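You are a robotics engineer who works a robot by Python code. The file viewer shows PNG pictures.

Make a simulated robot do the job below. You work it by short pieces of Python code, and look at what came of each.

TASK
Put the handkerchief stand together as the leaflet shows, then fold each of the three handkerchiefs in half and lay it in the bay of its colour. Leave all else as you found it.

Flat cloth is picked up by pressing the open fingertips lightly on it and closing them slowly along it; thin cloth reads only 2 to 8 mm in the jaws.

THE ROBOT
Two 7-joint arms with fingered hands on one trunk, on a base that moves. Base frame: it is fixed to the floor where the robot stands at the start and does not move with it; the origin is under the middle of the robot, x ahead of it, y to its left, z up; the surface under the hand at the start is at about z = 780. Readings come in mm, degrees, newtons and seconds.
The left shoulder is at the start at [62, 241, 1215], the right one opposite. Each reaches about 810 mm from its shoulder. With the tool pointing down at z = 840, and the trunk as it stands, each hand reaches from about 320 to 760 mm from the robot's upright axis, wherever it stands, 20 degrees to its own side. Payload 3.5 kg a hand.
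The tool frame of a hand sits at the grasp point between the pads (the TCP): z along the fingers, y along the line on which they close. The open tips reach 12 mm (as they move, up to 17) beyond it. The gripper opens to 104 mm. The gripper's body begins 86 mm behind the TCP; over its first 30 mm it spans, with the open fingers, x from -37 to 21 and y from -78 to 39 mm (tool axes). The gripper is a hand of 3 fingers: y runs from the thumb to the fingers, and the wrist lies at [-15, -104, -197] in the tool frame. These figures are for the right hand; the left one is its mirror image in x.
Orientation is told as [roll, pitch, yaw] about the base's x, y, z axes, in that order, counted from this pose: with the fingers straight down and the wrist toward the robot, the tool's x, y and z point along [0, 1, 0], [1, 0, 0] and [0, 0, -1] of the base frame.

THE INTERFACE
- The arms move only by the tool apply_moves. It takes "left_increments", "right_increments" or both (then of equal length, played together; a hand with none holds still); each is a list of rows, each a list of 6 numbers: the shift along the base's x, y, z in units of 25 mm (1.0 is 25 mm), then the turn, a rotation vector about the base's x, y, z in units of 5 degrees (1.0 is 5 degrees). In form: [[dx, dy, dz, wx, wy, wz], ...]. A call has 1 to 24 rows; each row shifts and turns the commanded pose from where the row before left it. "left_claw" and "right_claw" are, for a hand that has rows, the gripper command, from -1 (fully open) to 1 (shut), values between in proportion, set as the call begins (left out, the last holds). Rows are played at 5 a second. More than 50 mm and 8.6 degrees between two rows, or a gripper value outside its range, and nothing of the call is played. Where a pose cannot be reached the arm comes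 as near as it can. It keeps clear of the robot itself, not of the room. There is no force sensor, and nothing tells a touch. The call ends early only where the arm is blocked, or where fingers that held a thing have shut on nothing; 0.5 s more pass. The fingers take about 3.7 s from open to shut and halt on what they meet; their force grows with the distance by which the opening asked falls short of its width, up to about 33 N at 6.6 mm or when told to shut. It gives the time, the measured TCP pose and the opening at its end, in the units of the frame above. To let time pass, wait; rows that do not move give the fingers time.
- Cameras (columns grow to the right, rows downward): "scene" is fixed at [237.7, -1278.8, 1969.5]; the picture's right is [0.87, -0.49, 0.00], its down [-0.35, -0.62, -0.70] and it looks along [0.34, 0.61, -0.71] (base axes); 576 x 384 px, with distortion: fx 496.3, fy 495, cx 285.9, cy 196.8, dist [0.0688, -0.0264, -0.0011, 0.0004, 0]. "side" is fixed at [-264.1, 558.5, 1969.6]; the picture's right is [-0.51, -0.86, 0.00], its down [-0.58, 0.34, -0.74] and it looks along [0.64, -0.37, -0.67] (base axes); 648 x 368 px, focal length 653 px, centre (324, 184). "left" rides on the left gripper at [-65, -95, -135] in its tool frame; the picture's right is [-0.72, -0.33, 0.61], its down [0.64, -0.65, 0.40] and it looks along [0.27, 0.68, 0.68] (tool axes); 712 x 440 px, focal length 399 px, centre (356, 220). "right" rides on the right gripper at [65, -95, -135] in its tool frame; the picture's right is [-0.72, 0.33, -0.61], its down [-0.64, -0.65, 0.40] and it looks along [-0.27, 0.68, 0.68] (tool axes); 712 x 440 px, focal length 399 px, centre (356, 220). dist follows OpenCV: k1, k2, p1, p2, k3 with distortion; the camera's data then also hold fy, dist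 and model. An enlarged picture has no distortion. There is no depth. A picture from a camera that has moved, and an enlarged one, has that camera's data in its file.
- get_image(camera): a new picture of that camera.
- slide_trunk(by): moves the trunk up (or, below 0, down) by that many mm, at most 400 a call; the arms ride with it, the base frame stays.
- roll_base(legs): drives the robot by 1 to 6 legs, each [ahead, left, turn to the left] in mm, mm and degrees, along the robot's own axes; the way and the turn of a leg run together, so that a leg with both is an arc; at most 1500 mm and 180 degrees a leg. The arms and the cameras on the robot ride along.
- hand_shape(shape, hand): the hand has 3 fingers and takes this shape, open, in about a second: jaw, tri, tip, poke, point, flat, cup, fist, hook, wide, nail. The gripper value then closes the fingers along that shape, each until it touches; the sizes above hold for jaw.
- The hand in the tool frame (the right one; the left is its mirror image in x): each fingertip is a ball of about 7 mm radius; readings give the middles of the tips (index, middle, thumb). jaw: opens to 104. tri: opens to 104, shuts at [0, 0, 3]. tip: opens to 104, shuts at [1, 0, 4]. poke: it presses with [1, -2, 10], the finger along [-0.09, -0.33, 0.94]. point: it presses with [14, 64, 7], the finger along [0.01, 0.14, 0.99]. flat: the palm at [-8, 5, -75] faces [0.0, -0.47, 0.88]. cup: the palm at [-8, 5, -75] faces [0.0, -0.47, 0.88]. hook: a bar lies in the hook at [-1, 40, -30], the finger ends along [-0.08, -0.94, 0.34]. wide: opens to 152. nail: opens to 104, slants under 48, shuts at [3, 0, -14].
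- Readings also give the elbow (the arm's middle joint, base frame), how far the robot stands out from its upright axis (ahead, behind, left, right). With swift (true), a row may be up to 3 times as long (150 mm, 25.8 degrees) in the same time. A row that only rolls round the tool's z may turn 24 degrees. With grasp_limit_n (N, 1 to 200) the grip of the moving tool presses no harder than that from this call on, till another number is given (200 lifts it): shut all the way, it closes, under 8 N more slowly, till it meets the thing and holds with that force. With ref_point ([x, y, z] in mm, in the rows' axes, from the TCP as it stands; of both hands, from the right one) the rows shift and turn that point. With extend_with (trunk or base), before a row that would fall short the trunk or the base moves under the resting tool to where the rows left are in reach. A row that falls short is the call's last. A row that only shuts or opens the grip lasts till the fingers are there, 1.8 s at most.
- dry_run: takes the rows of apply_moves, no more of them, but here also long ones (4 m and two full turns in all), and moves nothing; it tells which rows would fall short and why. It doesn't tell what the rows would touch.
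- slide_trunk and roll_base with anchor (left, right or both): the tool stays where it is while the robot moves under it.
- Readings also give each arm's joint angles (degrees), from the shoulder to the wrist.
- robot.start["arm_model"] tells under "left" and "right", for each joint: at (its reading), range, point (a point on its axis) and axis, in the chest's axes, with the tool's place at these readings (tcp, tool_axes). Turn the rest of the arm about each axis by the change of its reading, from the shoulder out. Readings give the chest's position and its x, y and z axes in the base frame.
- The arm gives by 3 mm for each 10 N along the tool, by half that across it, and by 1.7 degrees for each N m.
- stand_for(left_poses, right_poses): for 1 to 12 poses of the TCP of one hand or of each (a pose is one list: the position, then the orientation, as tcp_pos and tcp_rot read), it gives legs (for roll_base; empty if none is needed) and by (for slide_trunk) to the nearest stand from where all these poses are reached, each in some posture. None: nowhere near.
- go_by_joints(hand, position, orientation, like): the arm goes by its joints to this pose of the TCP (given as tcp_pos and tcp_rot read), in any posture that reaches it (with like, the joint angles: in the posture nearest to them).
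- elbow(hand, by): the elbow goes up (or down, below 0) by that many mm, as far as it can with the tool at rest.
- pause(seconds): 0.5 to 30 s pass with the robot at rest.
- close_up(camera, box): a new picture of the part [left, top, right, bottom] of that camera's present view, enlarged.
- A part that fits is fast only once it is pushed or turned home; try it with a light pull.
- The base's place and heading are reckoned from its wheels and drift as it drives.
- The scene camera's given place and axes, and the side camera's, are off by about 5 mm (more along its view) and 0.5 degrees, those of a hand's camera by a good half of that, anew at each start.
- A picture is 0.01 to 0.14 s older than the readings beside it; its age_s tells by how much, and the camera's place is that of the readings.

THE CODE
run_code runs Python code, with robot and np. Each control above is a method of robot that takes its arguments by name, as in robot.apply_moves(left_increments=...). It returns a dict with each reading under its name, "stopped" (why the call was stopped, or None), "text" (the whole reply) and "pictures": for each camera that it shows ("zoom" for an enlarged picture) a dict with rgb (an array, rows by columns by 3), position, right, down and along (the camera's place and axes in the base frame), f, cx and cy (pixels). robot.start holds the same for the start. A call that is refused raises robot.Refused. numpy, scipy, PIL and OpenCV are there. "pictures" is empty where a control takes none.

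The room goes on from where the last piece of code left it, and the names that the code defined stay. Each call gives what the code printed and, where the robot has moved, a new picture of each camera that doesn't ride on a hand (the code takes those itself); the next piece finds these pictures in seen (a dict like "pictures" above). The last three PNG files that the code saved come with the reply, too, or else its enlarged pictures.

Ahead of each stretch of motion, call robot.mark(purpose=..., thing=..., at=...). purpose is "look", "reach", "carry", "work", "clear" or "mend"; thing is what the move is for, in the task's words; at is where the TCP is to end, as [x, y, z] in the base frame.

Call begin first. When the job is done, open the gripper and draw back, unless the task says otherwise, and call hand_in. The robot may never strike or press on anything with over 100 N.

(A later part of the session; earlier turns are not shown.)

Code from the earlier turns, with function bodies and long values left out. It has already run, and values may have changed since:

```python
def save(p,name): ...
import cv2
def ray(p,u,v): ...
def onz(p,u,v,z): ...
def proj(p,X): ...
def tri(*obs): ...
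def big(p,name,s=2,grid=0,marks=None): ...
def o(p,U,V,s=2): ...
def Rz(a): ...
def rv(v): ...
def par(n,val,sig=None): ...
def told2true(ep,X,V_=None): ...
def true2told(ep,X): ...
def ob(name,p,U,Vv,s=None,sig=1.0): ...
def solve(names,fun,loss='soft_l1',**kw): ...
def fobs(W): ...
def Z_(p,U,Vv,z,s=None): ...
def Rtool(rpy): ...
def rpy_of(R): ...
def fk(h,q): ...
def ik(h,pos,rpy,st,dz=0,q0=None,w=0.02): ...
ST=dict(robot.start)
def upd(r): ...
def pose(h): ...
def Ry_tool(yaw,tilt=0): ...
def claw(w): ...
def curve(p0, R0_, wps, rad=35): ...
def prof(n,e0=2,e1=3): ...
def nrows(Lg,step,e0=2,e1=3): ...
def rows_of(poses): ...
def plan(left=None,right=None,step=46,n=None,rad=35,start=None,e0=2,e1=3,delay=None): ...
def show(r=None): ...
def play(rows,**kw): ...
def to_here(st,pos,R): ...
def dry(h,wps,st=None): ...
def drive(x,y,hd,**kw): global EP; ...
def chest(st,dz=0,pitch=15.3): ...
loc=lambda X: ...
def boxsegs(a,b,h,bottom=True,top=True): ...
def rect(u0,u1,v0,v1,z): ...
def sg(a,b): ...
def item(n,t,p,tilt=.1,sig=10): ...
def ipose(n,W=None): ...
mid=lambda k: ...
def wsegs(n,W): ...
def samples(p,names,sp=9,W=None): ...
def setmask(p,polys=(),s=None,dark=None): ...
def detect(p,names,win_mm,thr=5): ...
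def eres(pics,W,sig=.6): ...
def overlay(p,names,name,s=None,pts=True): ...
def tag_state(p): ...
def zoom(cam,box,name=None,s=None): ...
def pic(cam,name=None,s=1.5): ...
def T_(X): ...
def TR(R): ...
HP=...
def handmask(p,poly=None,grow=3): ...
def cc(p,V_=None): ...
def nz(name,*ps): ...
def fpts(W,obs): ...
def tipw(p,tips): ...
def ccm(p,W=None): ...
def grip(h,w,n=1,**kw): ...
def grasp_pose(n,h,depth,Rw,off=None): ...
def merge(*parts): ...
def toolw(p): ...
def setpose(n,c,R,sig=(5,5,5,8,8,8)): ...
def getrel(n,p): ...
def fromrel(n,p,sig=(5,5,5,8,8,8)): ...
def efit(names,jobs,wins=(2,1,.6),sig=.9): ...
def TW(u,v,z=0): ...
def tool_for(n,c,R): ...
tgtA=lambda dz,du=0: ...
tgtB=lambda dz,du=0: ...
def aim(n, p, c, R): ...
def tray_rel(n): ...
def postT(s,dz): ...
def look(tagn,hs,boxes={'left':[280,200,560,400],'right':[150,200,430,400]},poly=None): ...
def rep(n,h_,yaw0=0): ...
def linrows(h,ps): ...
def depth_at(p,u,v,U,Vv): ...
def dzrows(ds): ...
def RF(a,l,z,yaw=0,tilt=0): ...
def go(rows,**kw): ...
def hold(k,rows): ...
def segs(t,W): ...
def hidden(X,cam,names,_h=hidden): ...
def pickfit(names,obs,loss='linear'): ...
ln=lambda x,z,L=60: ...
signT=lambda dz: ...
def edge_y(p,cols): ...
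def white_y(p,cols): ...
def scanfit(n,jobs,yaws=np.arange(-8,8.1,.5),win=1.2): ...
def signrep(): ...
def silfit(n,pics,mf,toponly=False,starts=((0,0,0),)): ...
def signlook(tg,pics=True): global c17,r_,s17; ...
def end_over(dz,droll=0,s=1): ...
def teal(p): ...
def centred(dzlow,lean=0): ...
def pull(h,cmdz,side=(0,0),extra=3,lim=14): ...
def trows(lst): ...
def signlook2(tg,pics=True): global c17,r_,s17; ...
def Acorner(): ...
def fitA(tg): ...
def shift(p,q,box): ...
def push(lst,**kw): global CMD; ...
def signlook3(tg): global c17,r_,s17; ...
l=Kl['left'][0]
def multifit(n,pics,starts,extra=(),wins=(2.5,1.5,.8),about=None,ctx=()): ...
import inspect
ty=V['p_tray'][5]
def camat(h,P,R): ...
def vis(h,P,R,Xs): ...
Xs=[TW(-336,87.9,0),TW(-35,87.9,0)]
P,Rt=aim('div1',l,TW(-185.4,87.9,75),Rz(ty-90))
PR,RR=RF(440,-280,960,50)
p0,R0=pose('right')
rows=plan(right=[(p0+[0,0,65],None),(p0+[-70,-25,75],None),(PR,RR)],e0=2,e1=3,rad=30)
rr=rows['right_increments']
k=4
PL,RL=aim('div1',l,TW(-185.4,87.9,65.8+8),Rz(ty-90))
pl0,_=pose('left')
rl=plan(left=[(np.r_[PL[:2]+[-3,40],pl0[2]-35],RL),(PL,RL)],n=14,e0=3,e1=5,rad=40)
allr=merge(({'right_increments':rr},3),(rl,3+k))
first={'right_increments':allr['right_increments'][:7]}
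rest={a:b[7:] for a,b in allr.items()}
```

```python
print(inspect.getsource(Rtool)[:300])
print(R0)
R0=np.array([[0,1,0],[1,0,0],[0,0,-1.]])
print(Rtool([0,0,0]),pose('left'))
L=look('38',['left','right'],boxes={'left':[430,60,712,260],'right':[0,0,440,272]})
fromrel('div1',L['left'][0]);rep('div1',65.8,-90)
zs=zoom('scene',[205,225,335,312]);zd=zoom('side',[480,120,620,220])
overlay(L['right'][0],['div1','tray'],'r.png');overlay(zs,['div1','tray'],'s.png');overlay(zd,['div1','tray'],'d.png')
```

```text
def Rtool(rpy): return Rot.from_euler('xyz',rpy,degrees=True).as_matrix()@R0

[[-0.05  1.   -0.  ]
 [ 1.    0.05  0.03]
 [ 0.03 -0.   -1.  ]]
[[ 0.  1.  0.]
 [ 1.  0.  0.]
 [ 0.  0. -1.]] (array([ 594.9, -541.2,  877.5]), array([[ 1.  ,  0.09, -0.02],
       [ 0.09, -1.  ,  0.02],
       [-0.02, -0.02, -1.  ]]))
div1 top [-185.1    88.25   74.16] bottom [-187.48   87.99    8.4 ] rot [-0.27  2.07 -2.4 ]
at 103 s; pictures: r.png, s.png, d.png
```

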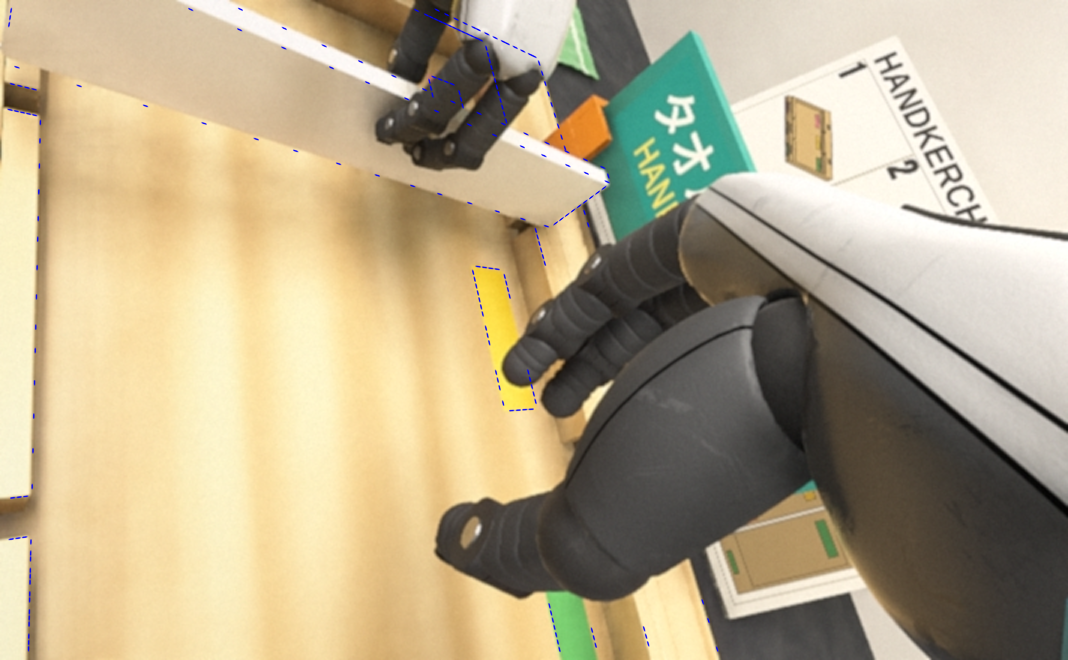

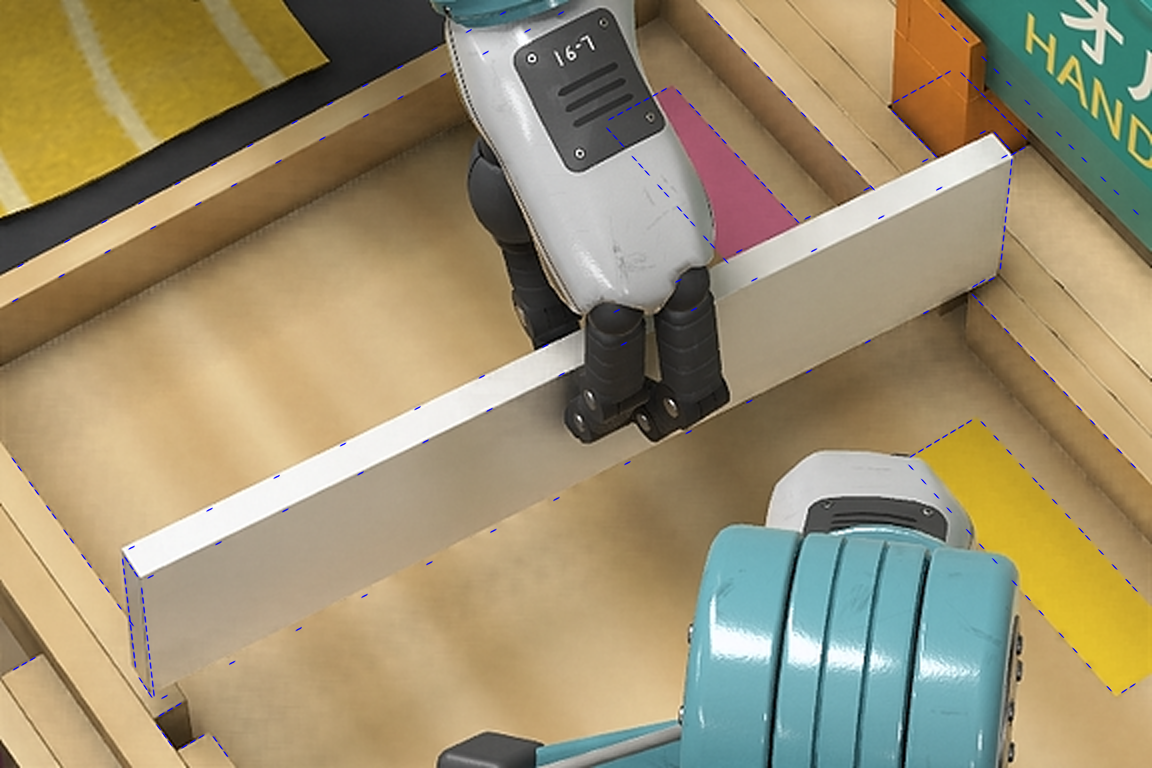

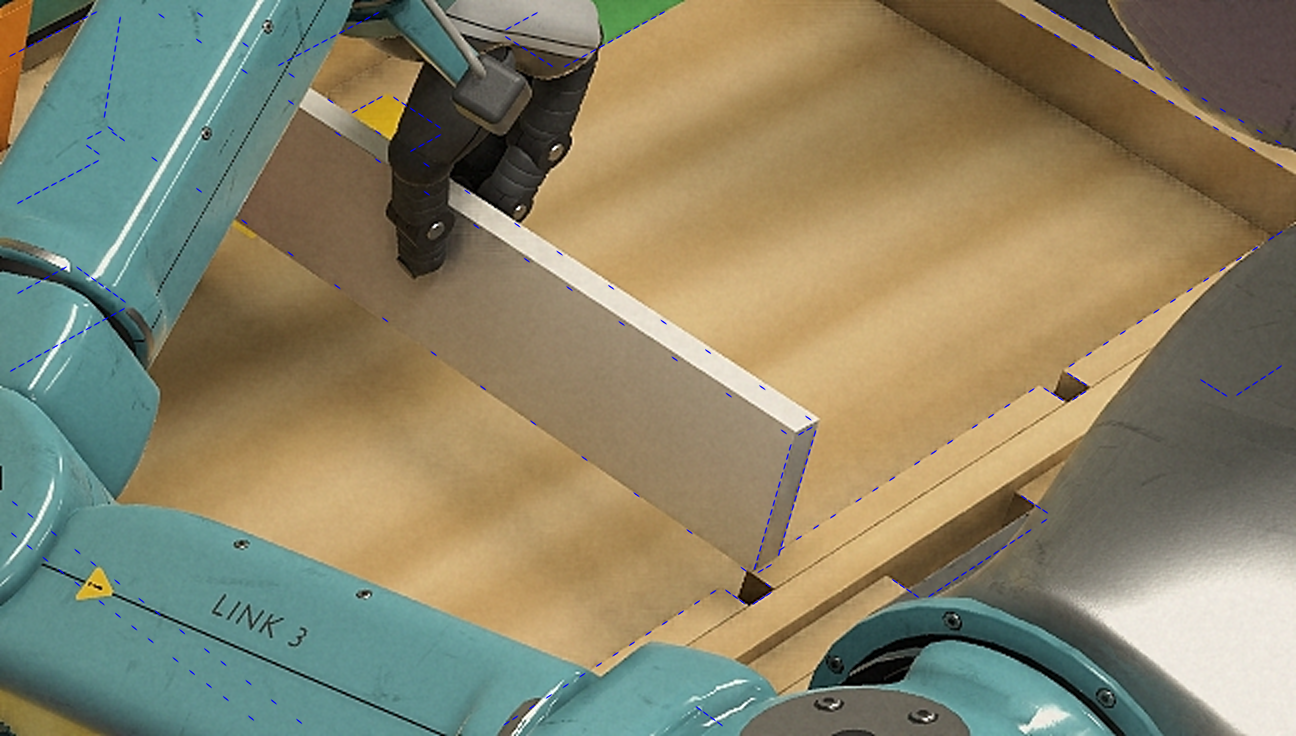

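```python
def addmask(p,polys,s=None):
    m=p.get('mask');setmask(p,polys,s)
    if m is not None:p['mask']=p['mask']|m
rf,rz_=L['right'];lf,lz=L['left']
handmask(rf,HP,grow=3);handmask(rz_,HP,grow=3)
def fullpoly(p,polys):
    k=p['f']/399.
    return [((np.array(pl,float)/1.5-[356,220])*k+[p['cx'],p['cy']])*1.5 for pl in polys]
pl_=[[(400,0),(620,0),(620,100),(520,130),(490,180),(410,180),(365,140)],[(425,540),(520,470),(700,520),(660,660),(430,660)],[(495,350),(690,180),(700,420),(540,430)],[(520,215),(600,215),(640,300),(540,320)]]
for p in(rf,rz_):addmask(p,fullpoly(p,pl_))
setmask(zs,[[(425,0),(650,0),(725,260),(740,440),(560,455),(500,320),(450,130)],[(760,440),(930,440),(1030,580),(1040,768),(420,768),(430,720),(680,700),(700,530)],[(880,0),(1152,0),(1152,290),(1025,160),(990,125),(930,160),(880,110)]])
setmask(zd,[[(0,0),(610,0),(610,80),(540,240),(440,290),(385,280),(380,160),(300,100),(150,380),(120,500),(600,660),(760,640),(800,690),(850,610),(1000,590),(1100,380),(1296,200),(1296,736),(0,736)]])
nz('s38',zs);nz('d38',zd)
for n_ in('n_s38','n_d38'):par(n_,[0]*6,[.3]*3+[.01]*3)
efit(['p_div1','n_r38','n_l38','n_s38','n_d38'],[(rf,['div1','tray']),(rz_,['div1','tray']),(lf,['div1']),(zs,['div1','tray']),(zd,['div1','tray'])],wins=(2.5,1.5,.8))
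rep('div1',65.8,-90)
overlay(rz_,['div1','tray'],'r.png');overlay(zs,['div1','tray'],'s.png');overlay(lf,['div1','tray'],'l.png')
```

```text
n [98, 95, 39, 172, 127] med [0.16, 0.21, 0.21, 0.09, 0.13]
p_div1 [ 602.69 -551.07  895.71   -2.76    0.98  -86.75] [0.13 0.13 0.13 0.05 0.12 0.04]
n_r38 [ 0.21  0.02 -0.16  0.01 -0.11  0.03] [0.16 0.24 0.24 0.06 0.05 0.03]
n_l38 [ 0.01  0.07  0.46  0.13 -0.01 -0.03] [0.45 0.29 0.43 0.14 0.09 0.08]
n_s38 [-0.03 -0.08  0.04 -0.   -0.    0.  ] [0.19 0.22 0.25 0.01 0.01 0.01]
n_d38 [ 0.01 -0.03 -0.01  0.   -0.   -0.  ] [0.23 0.26 0.25 0.01 0.01 0.01]
div1 top [-185.17   87.72   74.58] bottom [-188.28   88.98    8.87] rot [ 1.04  2.73 -2.51]
at 103 s; pictures: r.png, s.png, l.png
```

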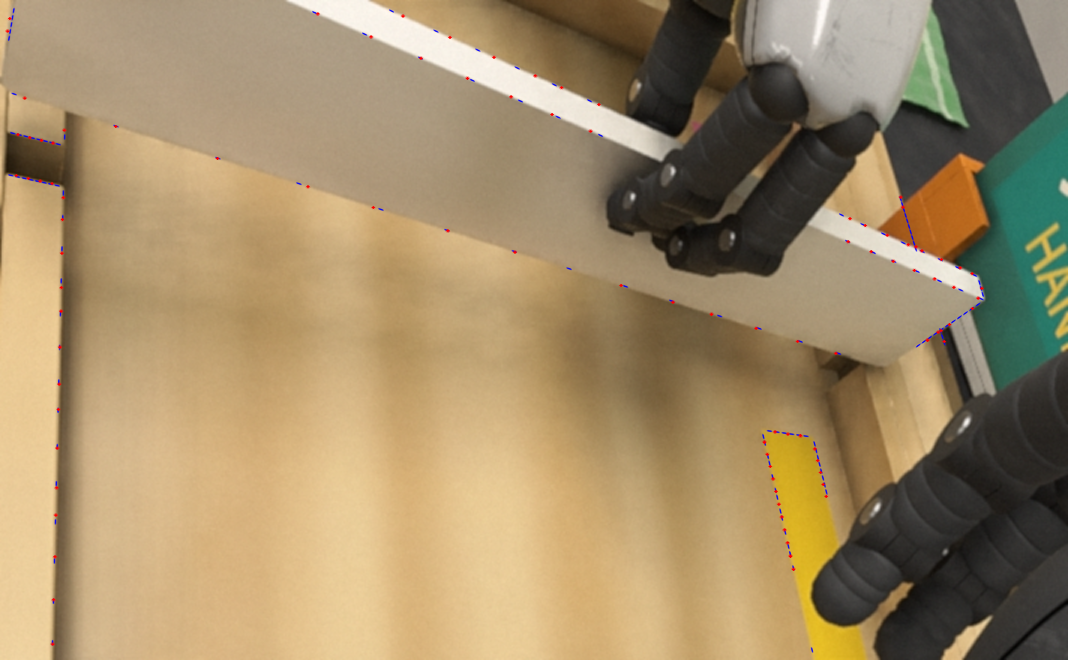

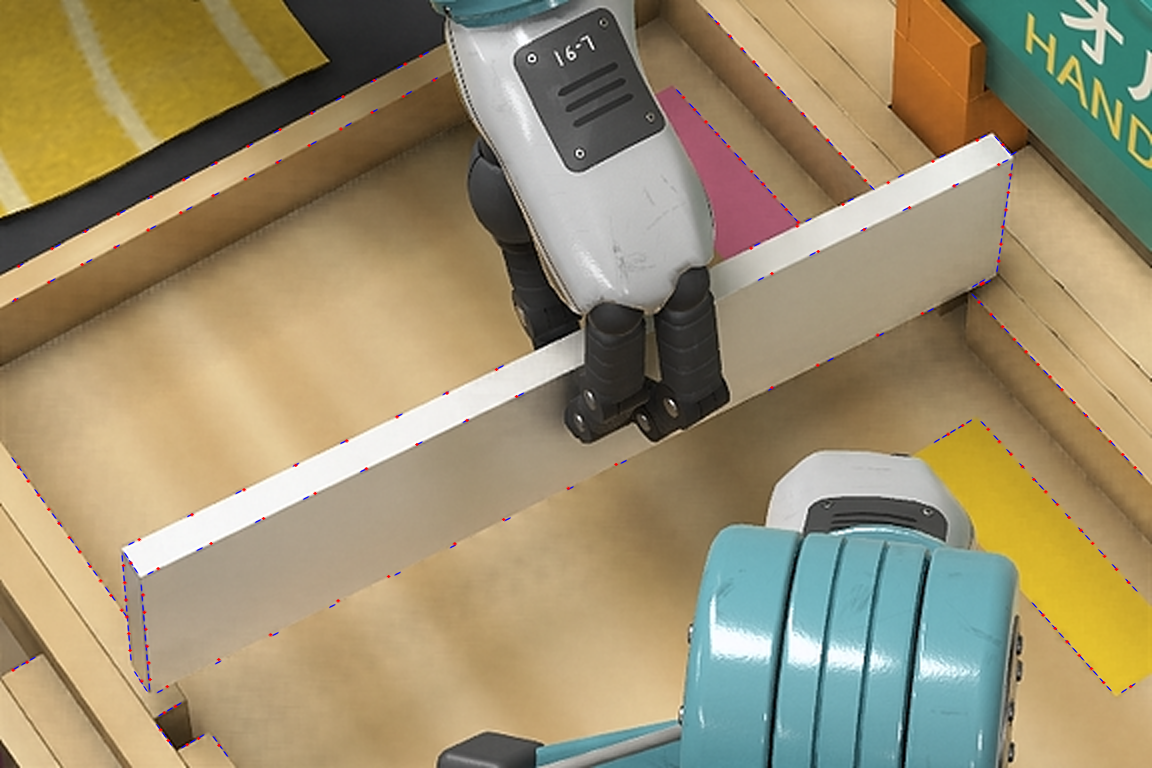

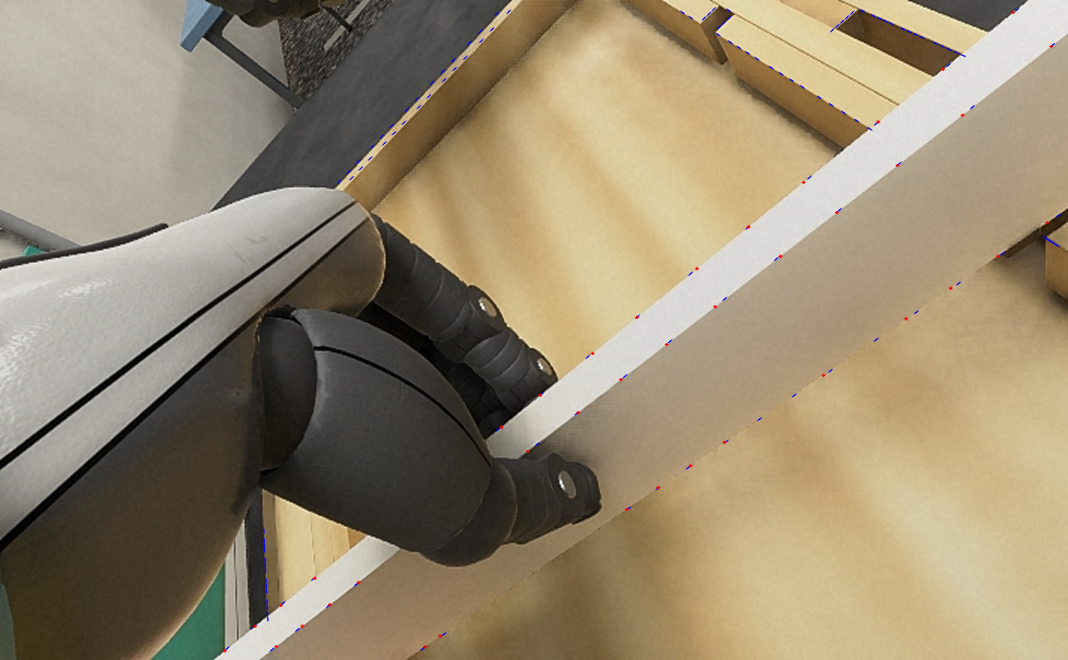

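```python
getrel('div1',lf)
PL,RL=aim('div1',lf,TW(-185.4,87.9,65.8+3),Rz(ty-90));print(PL,rpy_of(RL))
robot.mark(purpose='carry',thing='first divider',at=[float(x) for x in PL])
go(plan(left=[(PL,RL)],n=7,e0=2,e1=3))
m_r=(rf['mask'],rz_['mask']);m_s,m_d=zs['mask'],zd['mask']
def meas1(tg,wins=(2.5,1.5,.8),drop=0):
    global rf,rz_,lf,lz,zs,zd
    L=look(tg,['left','right'],boxes={'left':[430,60,712,260],'right':[0,0,440,272]})
    rf,rz_=L['right'];lf,lz=L['left'];rf['mask'],rz_['mask']=m_r
    zs=zoom('scene',[205,225,335,312]);zd=zoom('side',[480,120,620,220]);zs['mask']=m_s;zd['mask']=m_d
    nz('s'+tg,zs);nz('d'+tg,zd)
    for n_ in('n_s'+tg,'n_d'+tg):par(n_,[0]*6,[.3]*3+[.01]*3)
    fromrel('div1',lf)
    efit(['p_div1','n_r'+tg,'n_l'+tg,'n_s'+tg,'n_d'+tg],[(rf,['div1','tray']),(rz_,['div1','tray']),(lf,['div1']),(zs,['div1','tray']),(zd,['div1','tray'])],wins=wins)
    rep('div1',65.8,-90)
    overlay(rz_,['div1','tray'],'r.png');overlay(zs,['div1','tray'],'s.png');overlay(zd,['div1','tray'],'d.png')
meas1('39')
```

```text
[ 595.67 -541.33  871.72] [  1.61   0.11 -82.35]
left [596.3, -541.4, 872.1] [1.3, 0.0, -82.5] w 5.2 q [81.8, 7.9, -59.4, 93.8, 73.0, -80.0, -12.9] elb [477.0, -208.0, 956.0]
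right [566.8, -738.9, 962.1] [-2.0, -0.2, 52.4] w 40.6 q [114.9, 83.6, -79.0, 128.3, 102.8, -68.1, -1.5] elb [321.0, -1019.0, 1079.0]
t 105.1 base [104.5, -497.2, 4.8] chest [197.5, -490.2, 1068.7] stopped None
n [102, 104, 37, 167, 119] med [0.22, 0.15, 0.16, 0.12, 0.12]
p_div1 [ 603.03 -550.66  890.47    0.27   -0.85  -84.81] [0.1  0.12 0.14 0.06 0.12 0.04]
n_r39 [ 0.11  0.06 -0.08  0.02 -0.12  0.01] [0.17 0.24 0.24 0.06 0.05 0.03]
n_l39 [ 0.01 -0.09  0.74  0.13 -0.04 -0.09] [0.45 0.34 0.52 0.14 0.1  0.09]
n_s39 [-0.07 -0.09  0.06 -0.   -0.   -0.  ] [0.19 0.22 0.25 0.01 0.01 0.01]
n_d39 [-0.06 -0.06 -0.01 -0.    0.   -0.  ] [0.23 0.26 0.25 0.01 0.01 0.01]
div1 top [-184.79   88.1    69.35] bottom [-184.49   87.13    3.56] rot [-0.85 -0.27 -0.57]
at 105 s; pictures: scene, side, r.png, s.png, d.png
```

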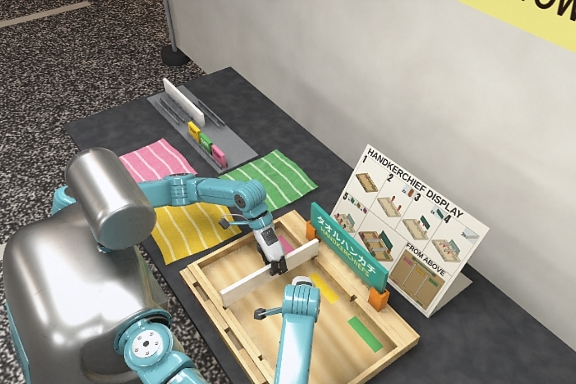

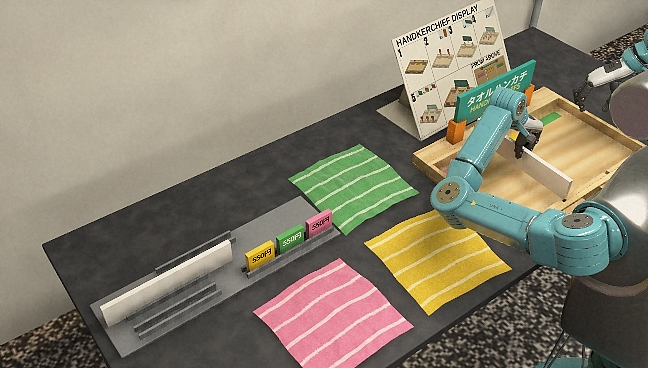

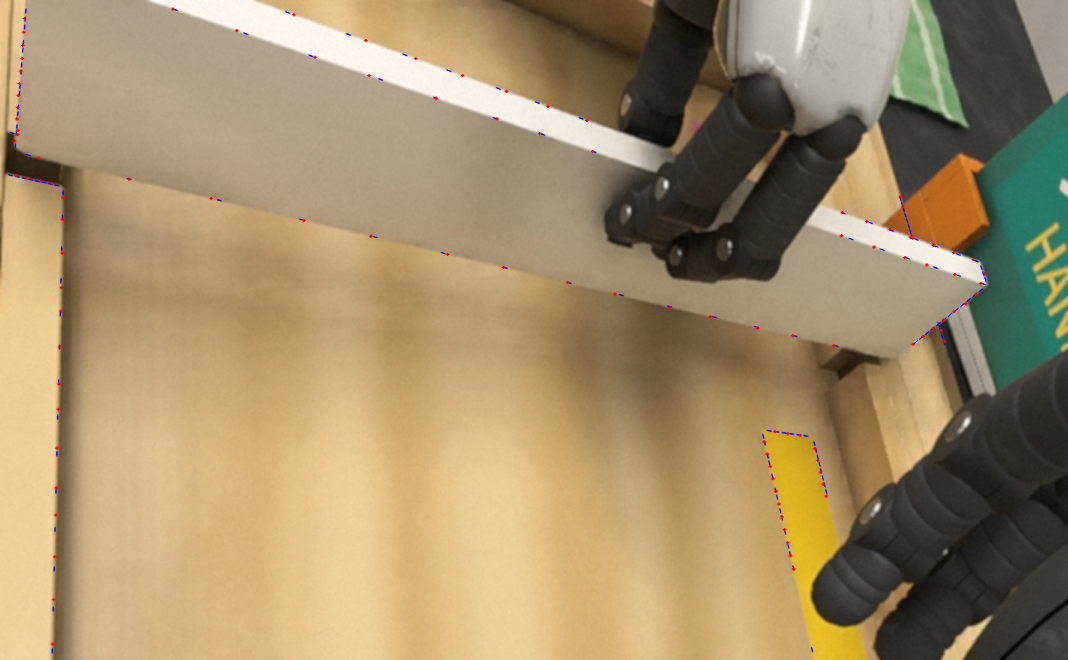

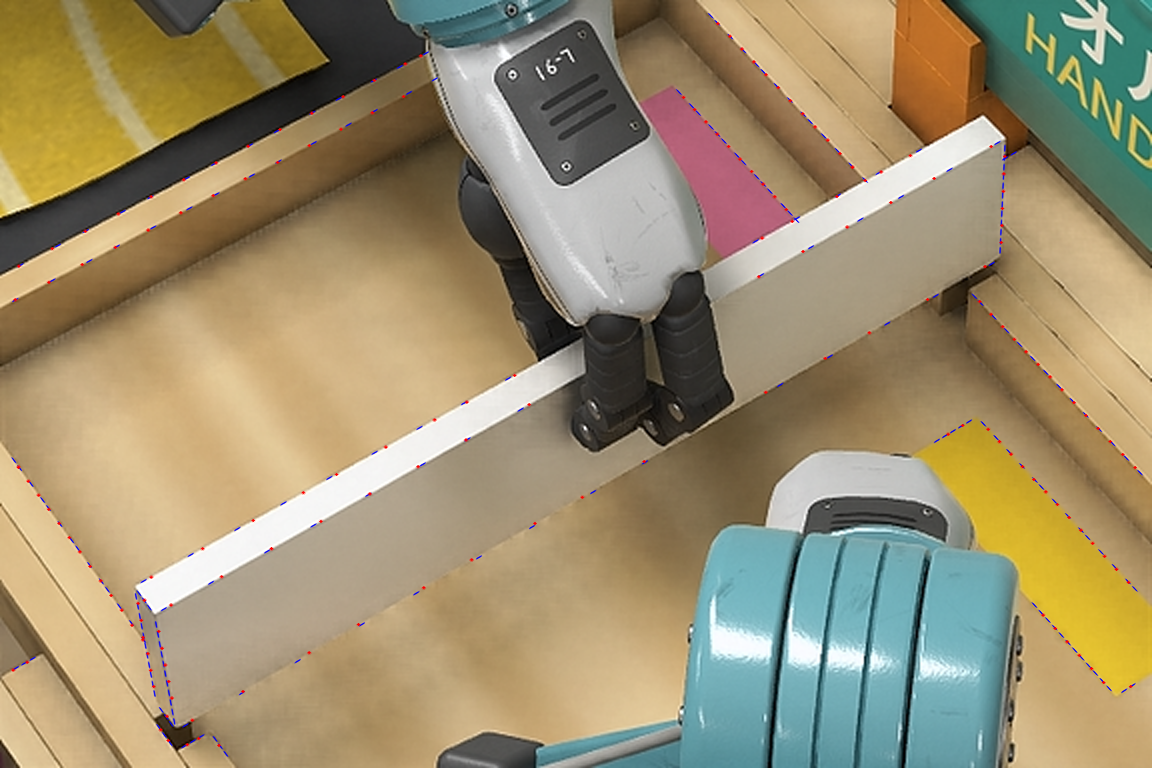

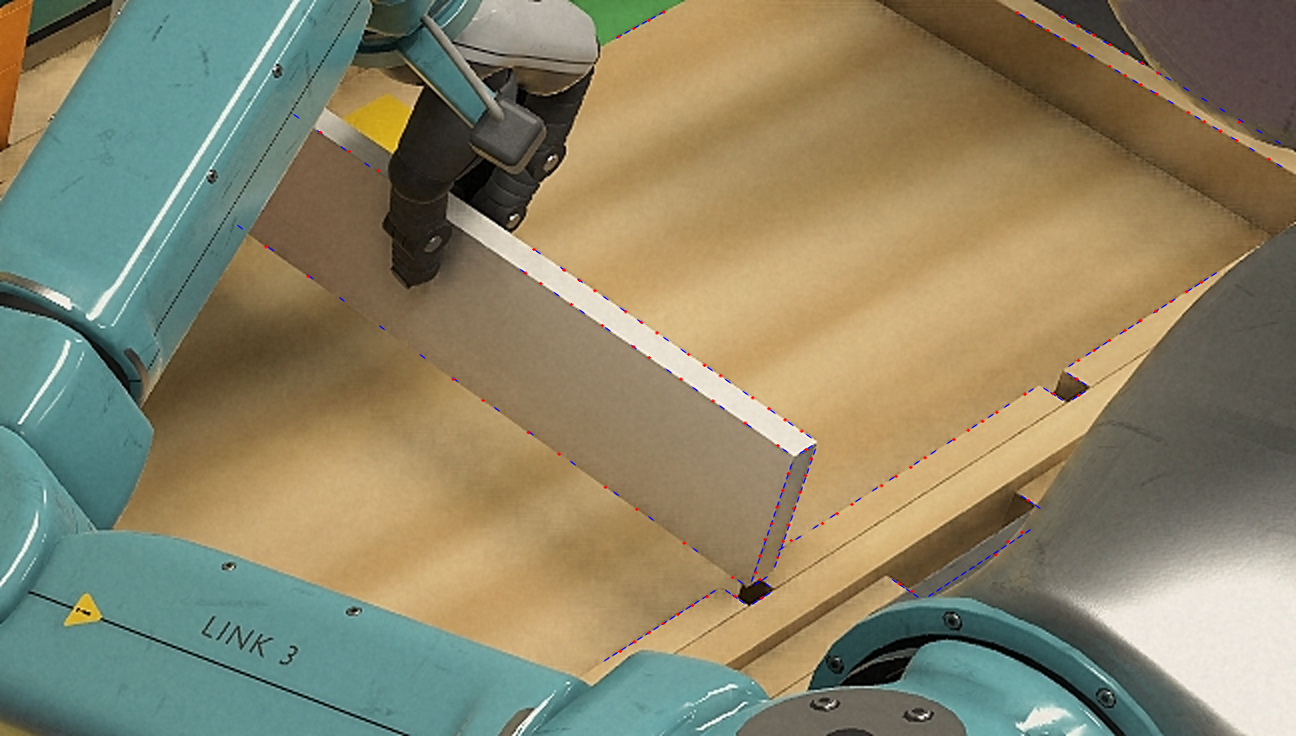

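```python
getrel('div1',lf)
z0=ST['left_tcp_pos'][2]
robot.mark(purpose='carry',thing='first divider',at=[float(x) for x in np.r_[ST['left_tcp_pos'][:2],z0-33]])
go({'left_increments':trows([(-.35,.05,-.5,.3,.12,.3),(-.35,0,-1,.3,.1,.25),(0,0,-2),(0,0,-3),(0,0,-4),(0,0,-5),(0,0,-4),(0,0,-2.5)])})
CL=z0-22;print('cmd',CL)
meas1('40')
```

```text
left [594.2, -541.7, 852.1] [1.4, 0.8, -82.1] w 5.2 q [79.9, 8.1, -61.0, 93.9, 71.1, -78.9, -12.9] elb [473.0, -208.0, 947.0]
right [566.4, -738.9, 962.2] [-2.0, -0.2, 52.4] w 40.6 q [114.9, 83.6, -79.0, 128.3, 102.8, -68.1, -1.5] elb [321.0, -1019.0, 1079.0]
t 107.0 base [104.5, -497.2, 4.8] chest [197.0, -490.2, 1068.8] stopped None
cmd 850.1
n [95, 96, 42, 169, 116] med [0.17, 0.12, 0.2, 0.09, 0.1]
p_div1 [ 599.65 -551.11  870.91    3.71    0.04  -84.09] [0.12 0.12 0.14 0.06 0.13 0.04]
n_r40 [ 0.3   0.03  0.04  0.01 -0.06  0.03] [0.16 0.24 0.24 0.06 0.05 0.03]
n_l40 [-0.03  0.01  0.63  0.21 -0.   -0.02] [0.45 0.34 0.54 0.21 0.09 0.08]
n_s40 [ 0.01  0.04 -0.02 -0.   -0.    0.  ] [0.19 0.22 0.25 0.01 0.01 0.01]
n_d40 [ 0.   -0.01 -0.02  0.    0.   -0.  ] [0.23 0.26 0.25 0.01 0.01 0.01]
div1 top [-188.2    87.99   49.79] bottom [-183.95   88.05  -15.87] rot [ 0.04 -3.71  0.15]
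at 107 s; pictures: scene, side, r.png, s.png, d.png
```

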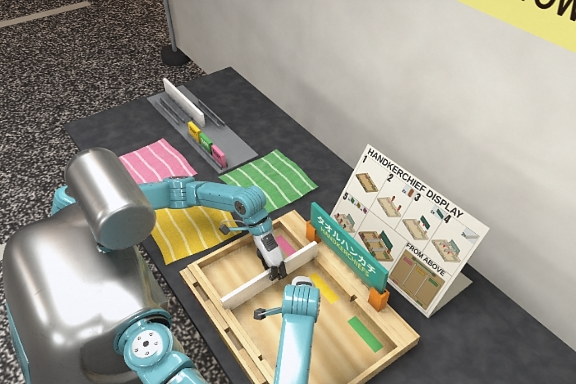

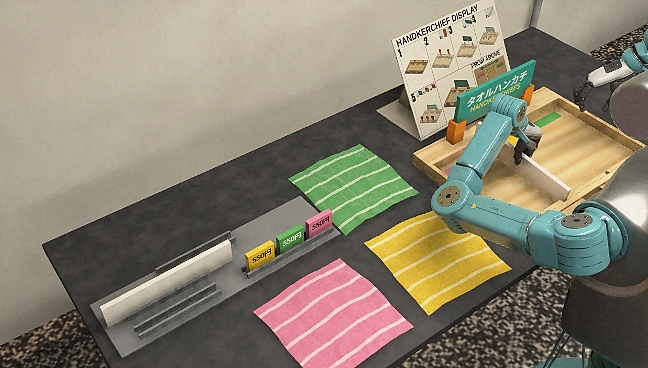

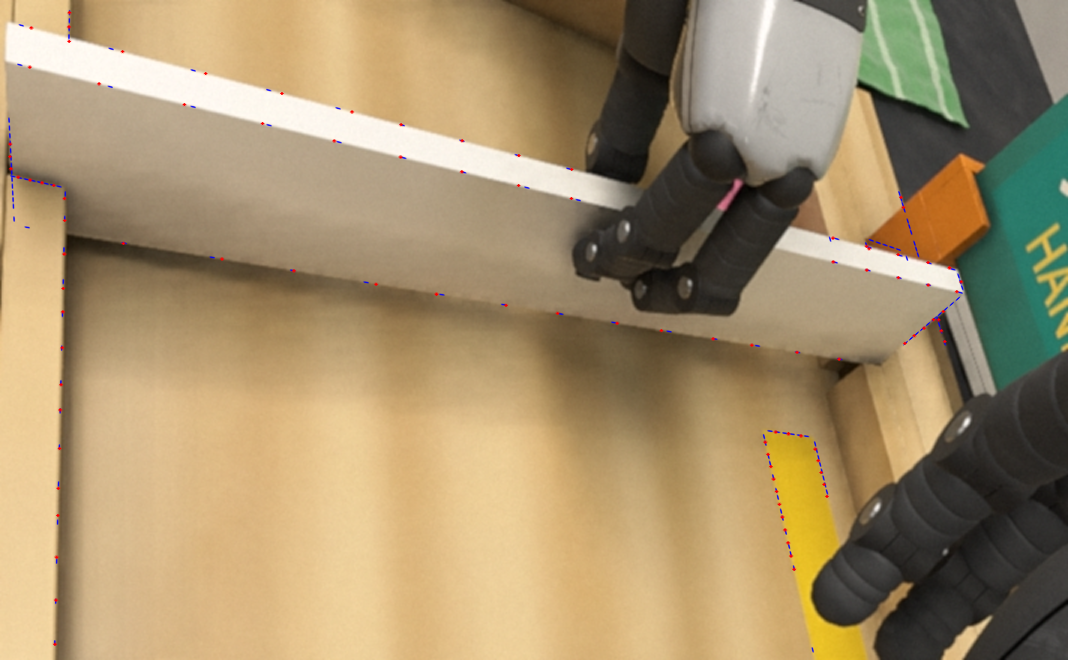

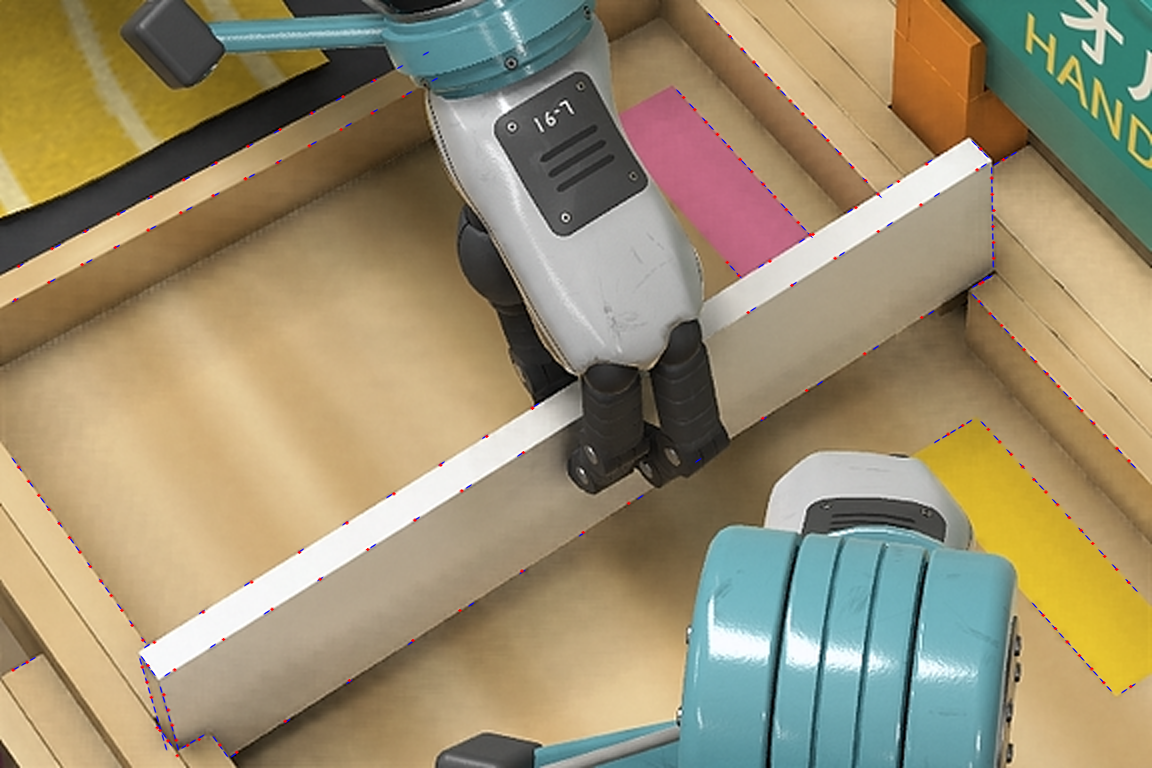

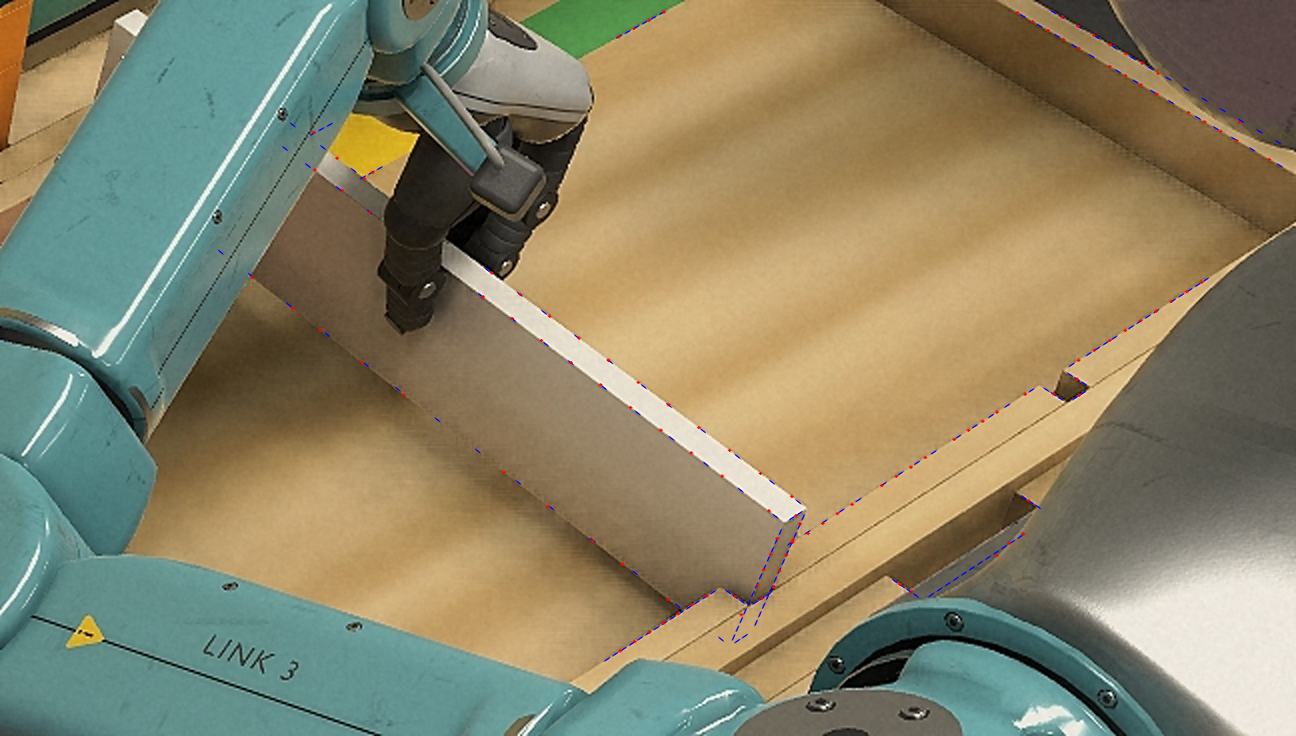

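```python
getrel('div1',lf)
robot.mark(purpose='work',thing='first divider',at=[float(x) for x in np.r_[ST['left_tcp_pos'][:2],838.5]])
go({'left_increments':trows([(-1.3,0,1,0,.7,0),(-1.0,0,.5,0,.8,0),(0,0,-1,0,.8,0),(.5,0,-1.5,0,.8,0),(.6,0,-1.5,0,.6,0)])},grasp_limit_n=18)
CL+=-2.5;print('cmd',CL)
meas1('41',wins=(5,3,1.5,.8))
```

```text
left [594.4, -541.6, 849.2] [-2.4, 1.0, -82.0] w 5.9 q [79.8, 7.2, -60.1, 90.5, 74.0, -79.7, -14.1] elb [473.0, -212.0, 946.0]
right [566.6, -738.8, 962.2] [-2.0, -0.2, 52.4] w 40.6 q [114.9, 83.6, -79.0, 128.3, 102.8, -68.1, -1.5] elb [321.0, -1019.0, 1079.0]
t 108.4 base [104.5, -497.1, 4.8] chest [197.2, -490.1, 1068.7] stopped None
cmd 847.6
n [97, 95, 42, 172, 121] med [0.15, 0.1, 0.17, 0.09, 0.12]
p_div1 [ 599.83 -551.69  868.23    2.88    0.81  -84.11] [0.15 0.12 0.14 0.06 0.13 0.04]
n_r41 [ 0.22 -0.13  0.01  0.05 -0.08  0.04] [0.16 0.24 0.24 0.06 0.05 0.03]
n_l41 [-0.02  0.07  0.38  0.39  0.01 -0.  ] [0.45 0.29 0.44 0.2  0.09 0.08]
n_s41 [ 0.02  0.05 -0.02 -0.   -0.   -0.  ] [0.19 0.22 0.25 0.01 0.01 0.01]
n_d41 [ 0.02  0.01 -0.01  0.   -0.   -0.  ] [0.23 0.26 0.25 0.01 0.01 0.01]
div1 top [-188.08   87.39   47.11] bottom [-184.77   88.33  -18.6 ] rot [ 0.81 -2.88  0.13]
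at 108 s; pictures: scene, side, r.png, s.png, d.png
```

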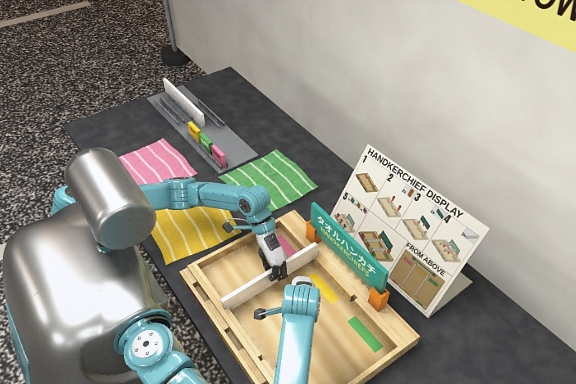

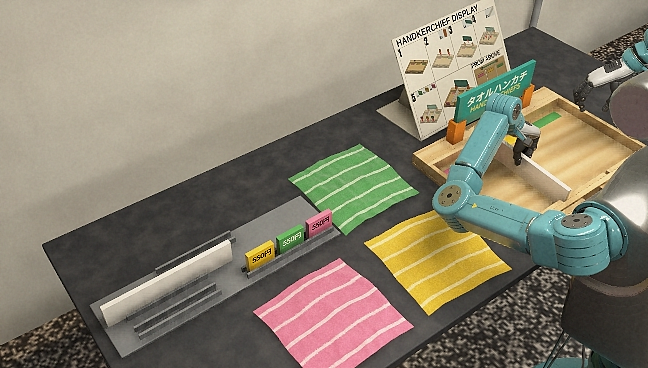

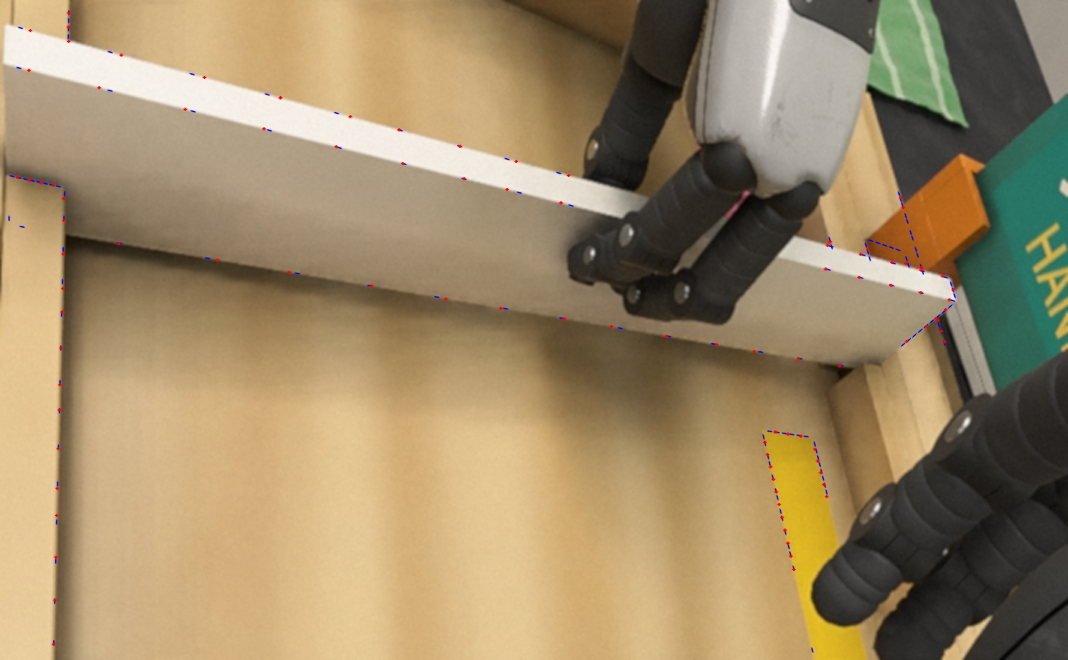

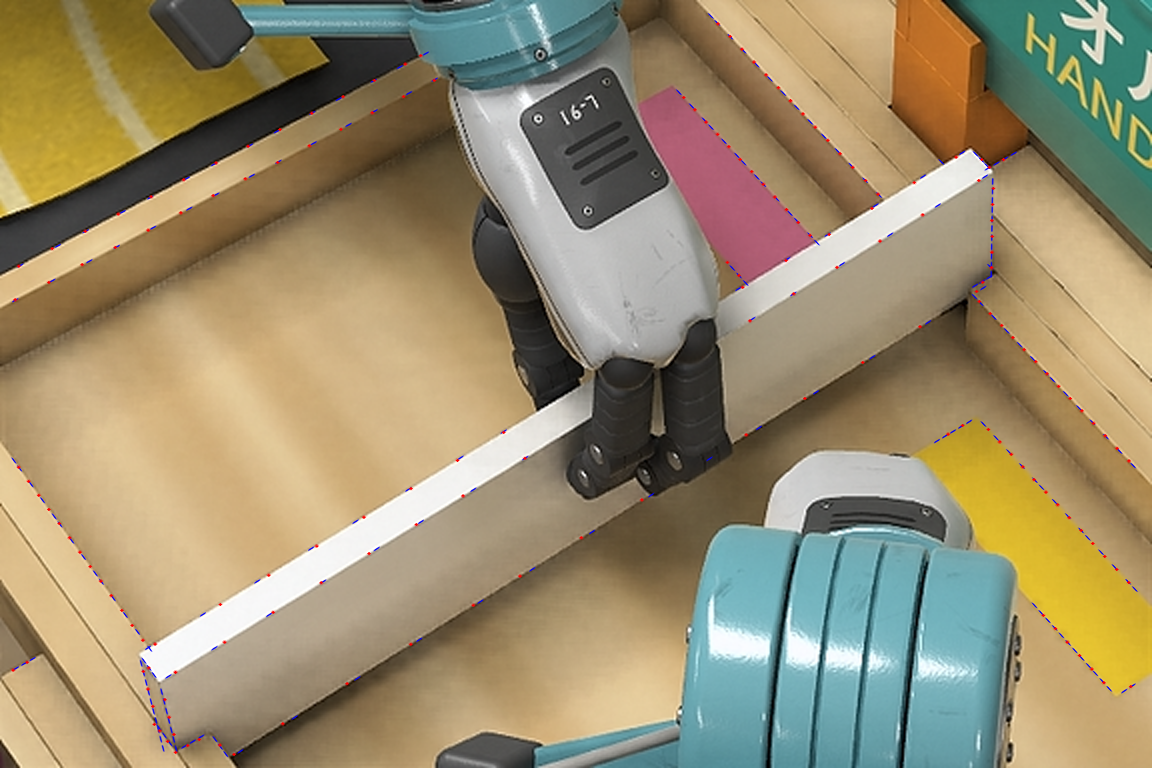

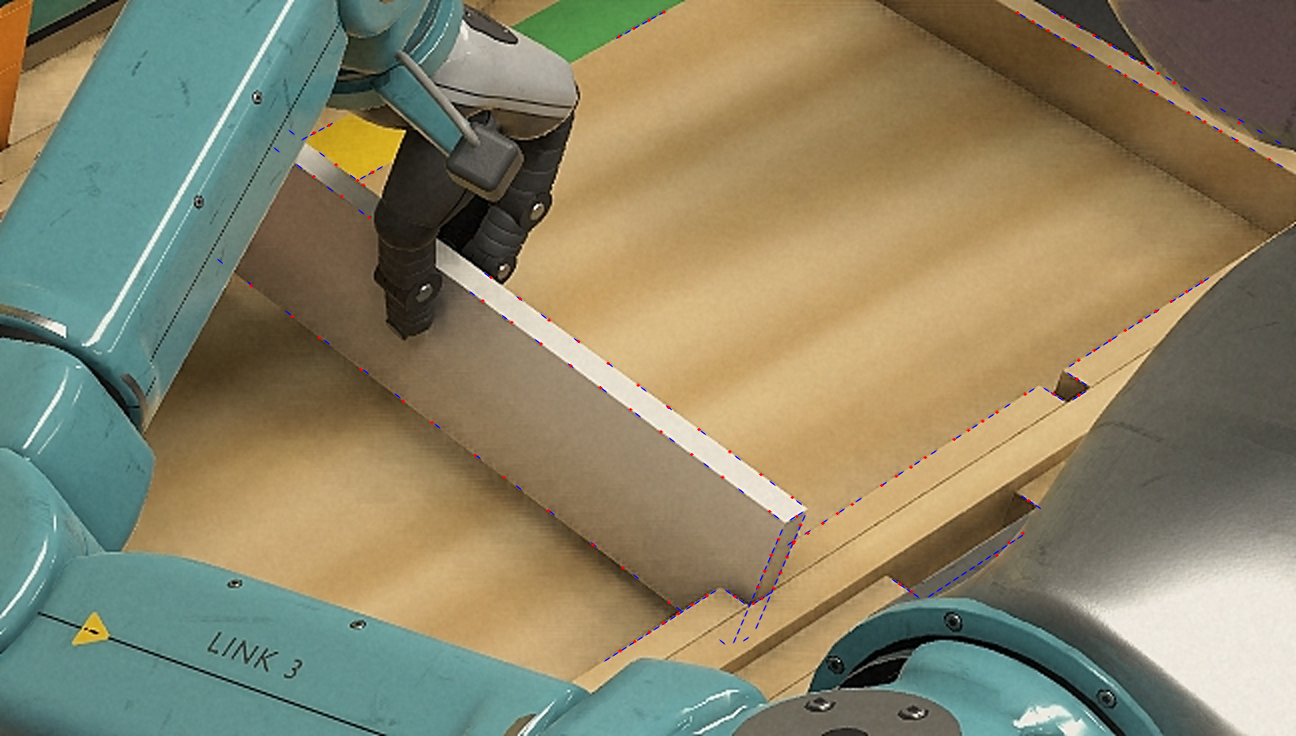

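```python
getrel('div1',lf)
go({'left_increments':trows([(0,0.1,-2.5,-.2,.4,0),(.3,0.1,-3,-.2,.3,0),(.4,0,-3,-.1,.2,0),(.4,0,-2.5,0,0,0),(0,0,-2,0,0,0)])},grasp_limit_n=24)
CL+=-13;print('cmd',CL)
meas1('42',wins=(6,3,1.5,.8))
```

```text
left [596.0, -541.4, 837.5] [-3.1, 0.6, -81.9] w 5.6 q [78.4, 7.4, -60.4, 89.5, 73.9, -78.5, -15.4] elb [470.0, -211.0, 940.0]
right [566.5, -738.8, 962.2] [-2.0, -0.2, 52.4] w 40.6 q [114.9, 83.6, -79.0, 128.3, 102.8, -68.1, -1.5] elb [321.0, -1019.0, 1079.0]
t 109.9 base [104.5, -497.1, 4.8] chest [197.0, -490.1, 1068.8] stopped None
cmd 834.6
n [99, 102, 42, 178, 118] med [0.18, 0.13, 0.17, 0.11, 0.09]
p_div1 [ 601.94 -551.1   857.03   -0.29    0.33  -84.3 ] [0.11 0.12 0.14 0.06 0.14 0.04]
n_r42 [ 0.26  0.02  0.11 -0.   -0.06  0.02] [0.16 0.24 0.25 0.06 0.05 0.03]
n_l42 [ 0.01 -0.05  0.49  0.48  0.   -0.02] [0.45 0.31 0.48 0.21 0.09 0.08]
n_s42 [-0.04 -0.01  0.05 -0.   -0.   -0.  ] [0.19 0.22 0.25 0.01 0.01 0.01]
n_d42 [-0.04 -0.03 -0.   -0.    0.   -0.  ] [0.23 0.26 0.25 0.01 0.01 0.01]
div1 top [-185.92   87.77   35.9 ] bottom [-186.25   88.15  -29.9 ] rot [ 0.33  0.29 -0.06]
at 110 s; pictures: scene, side, r.png, s.png, d.png
```

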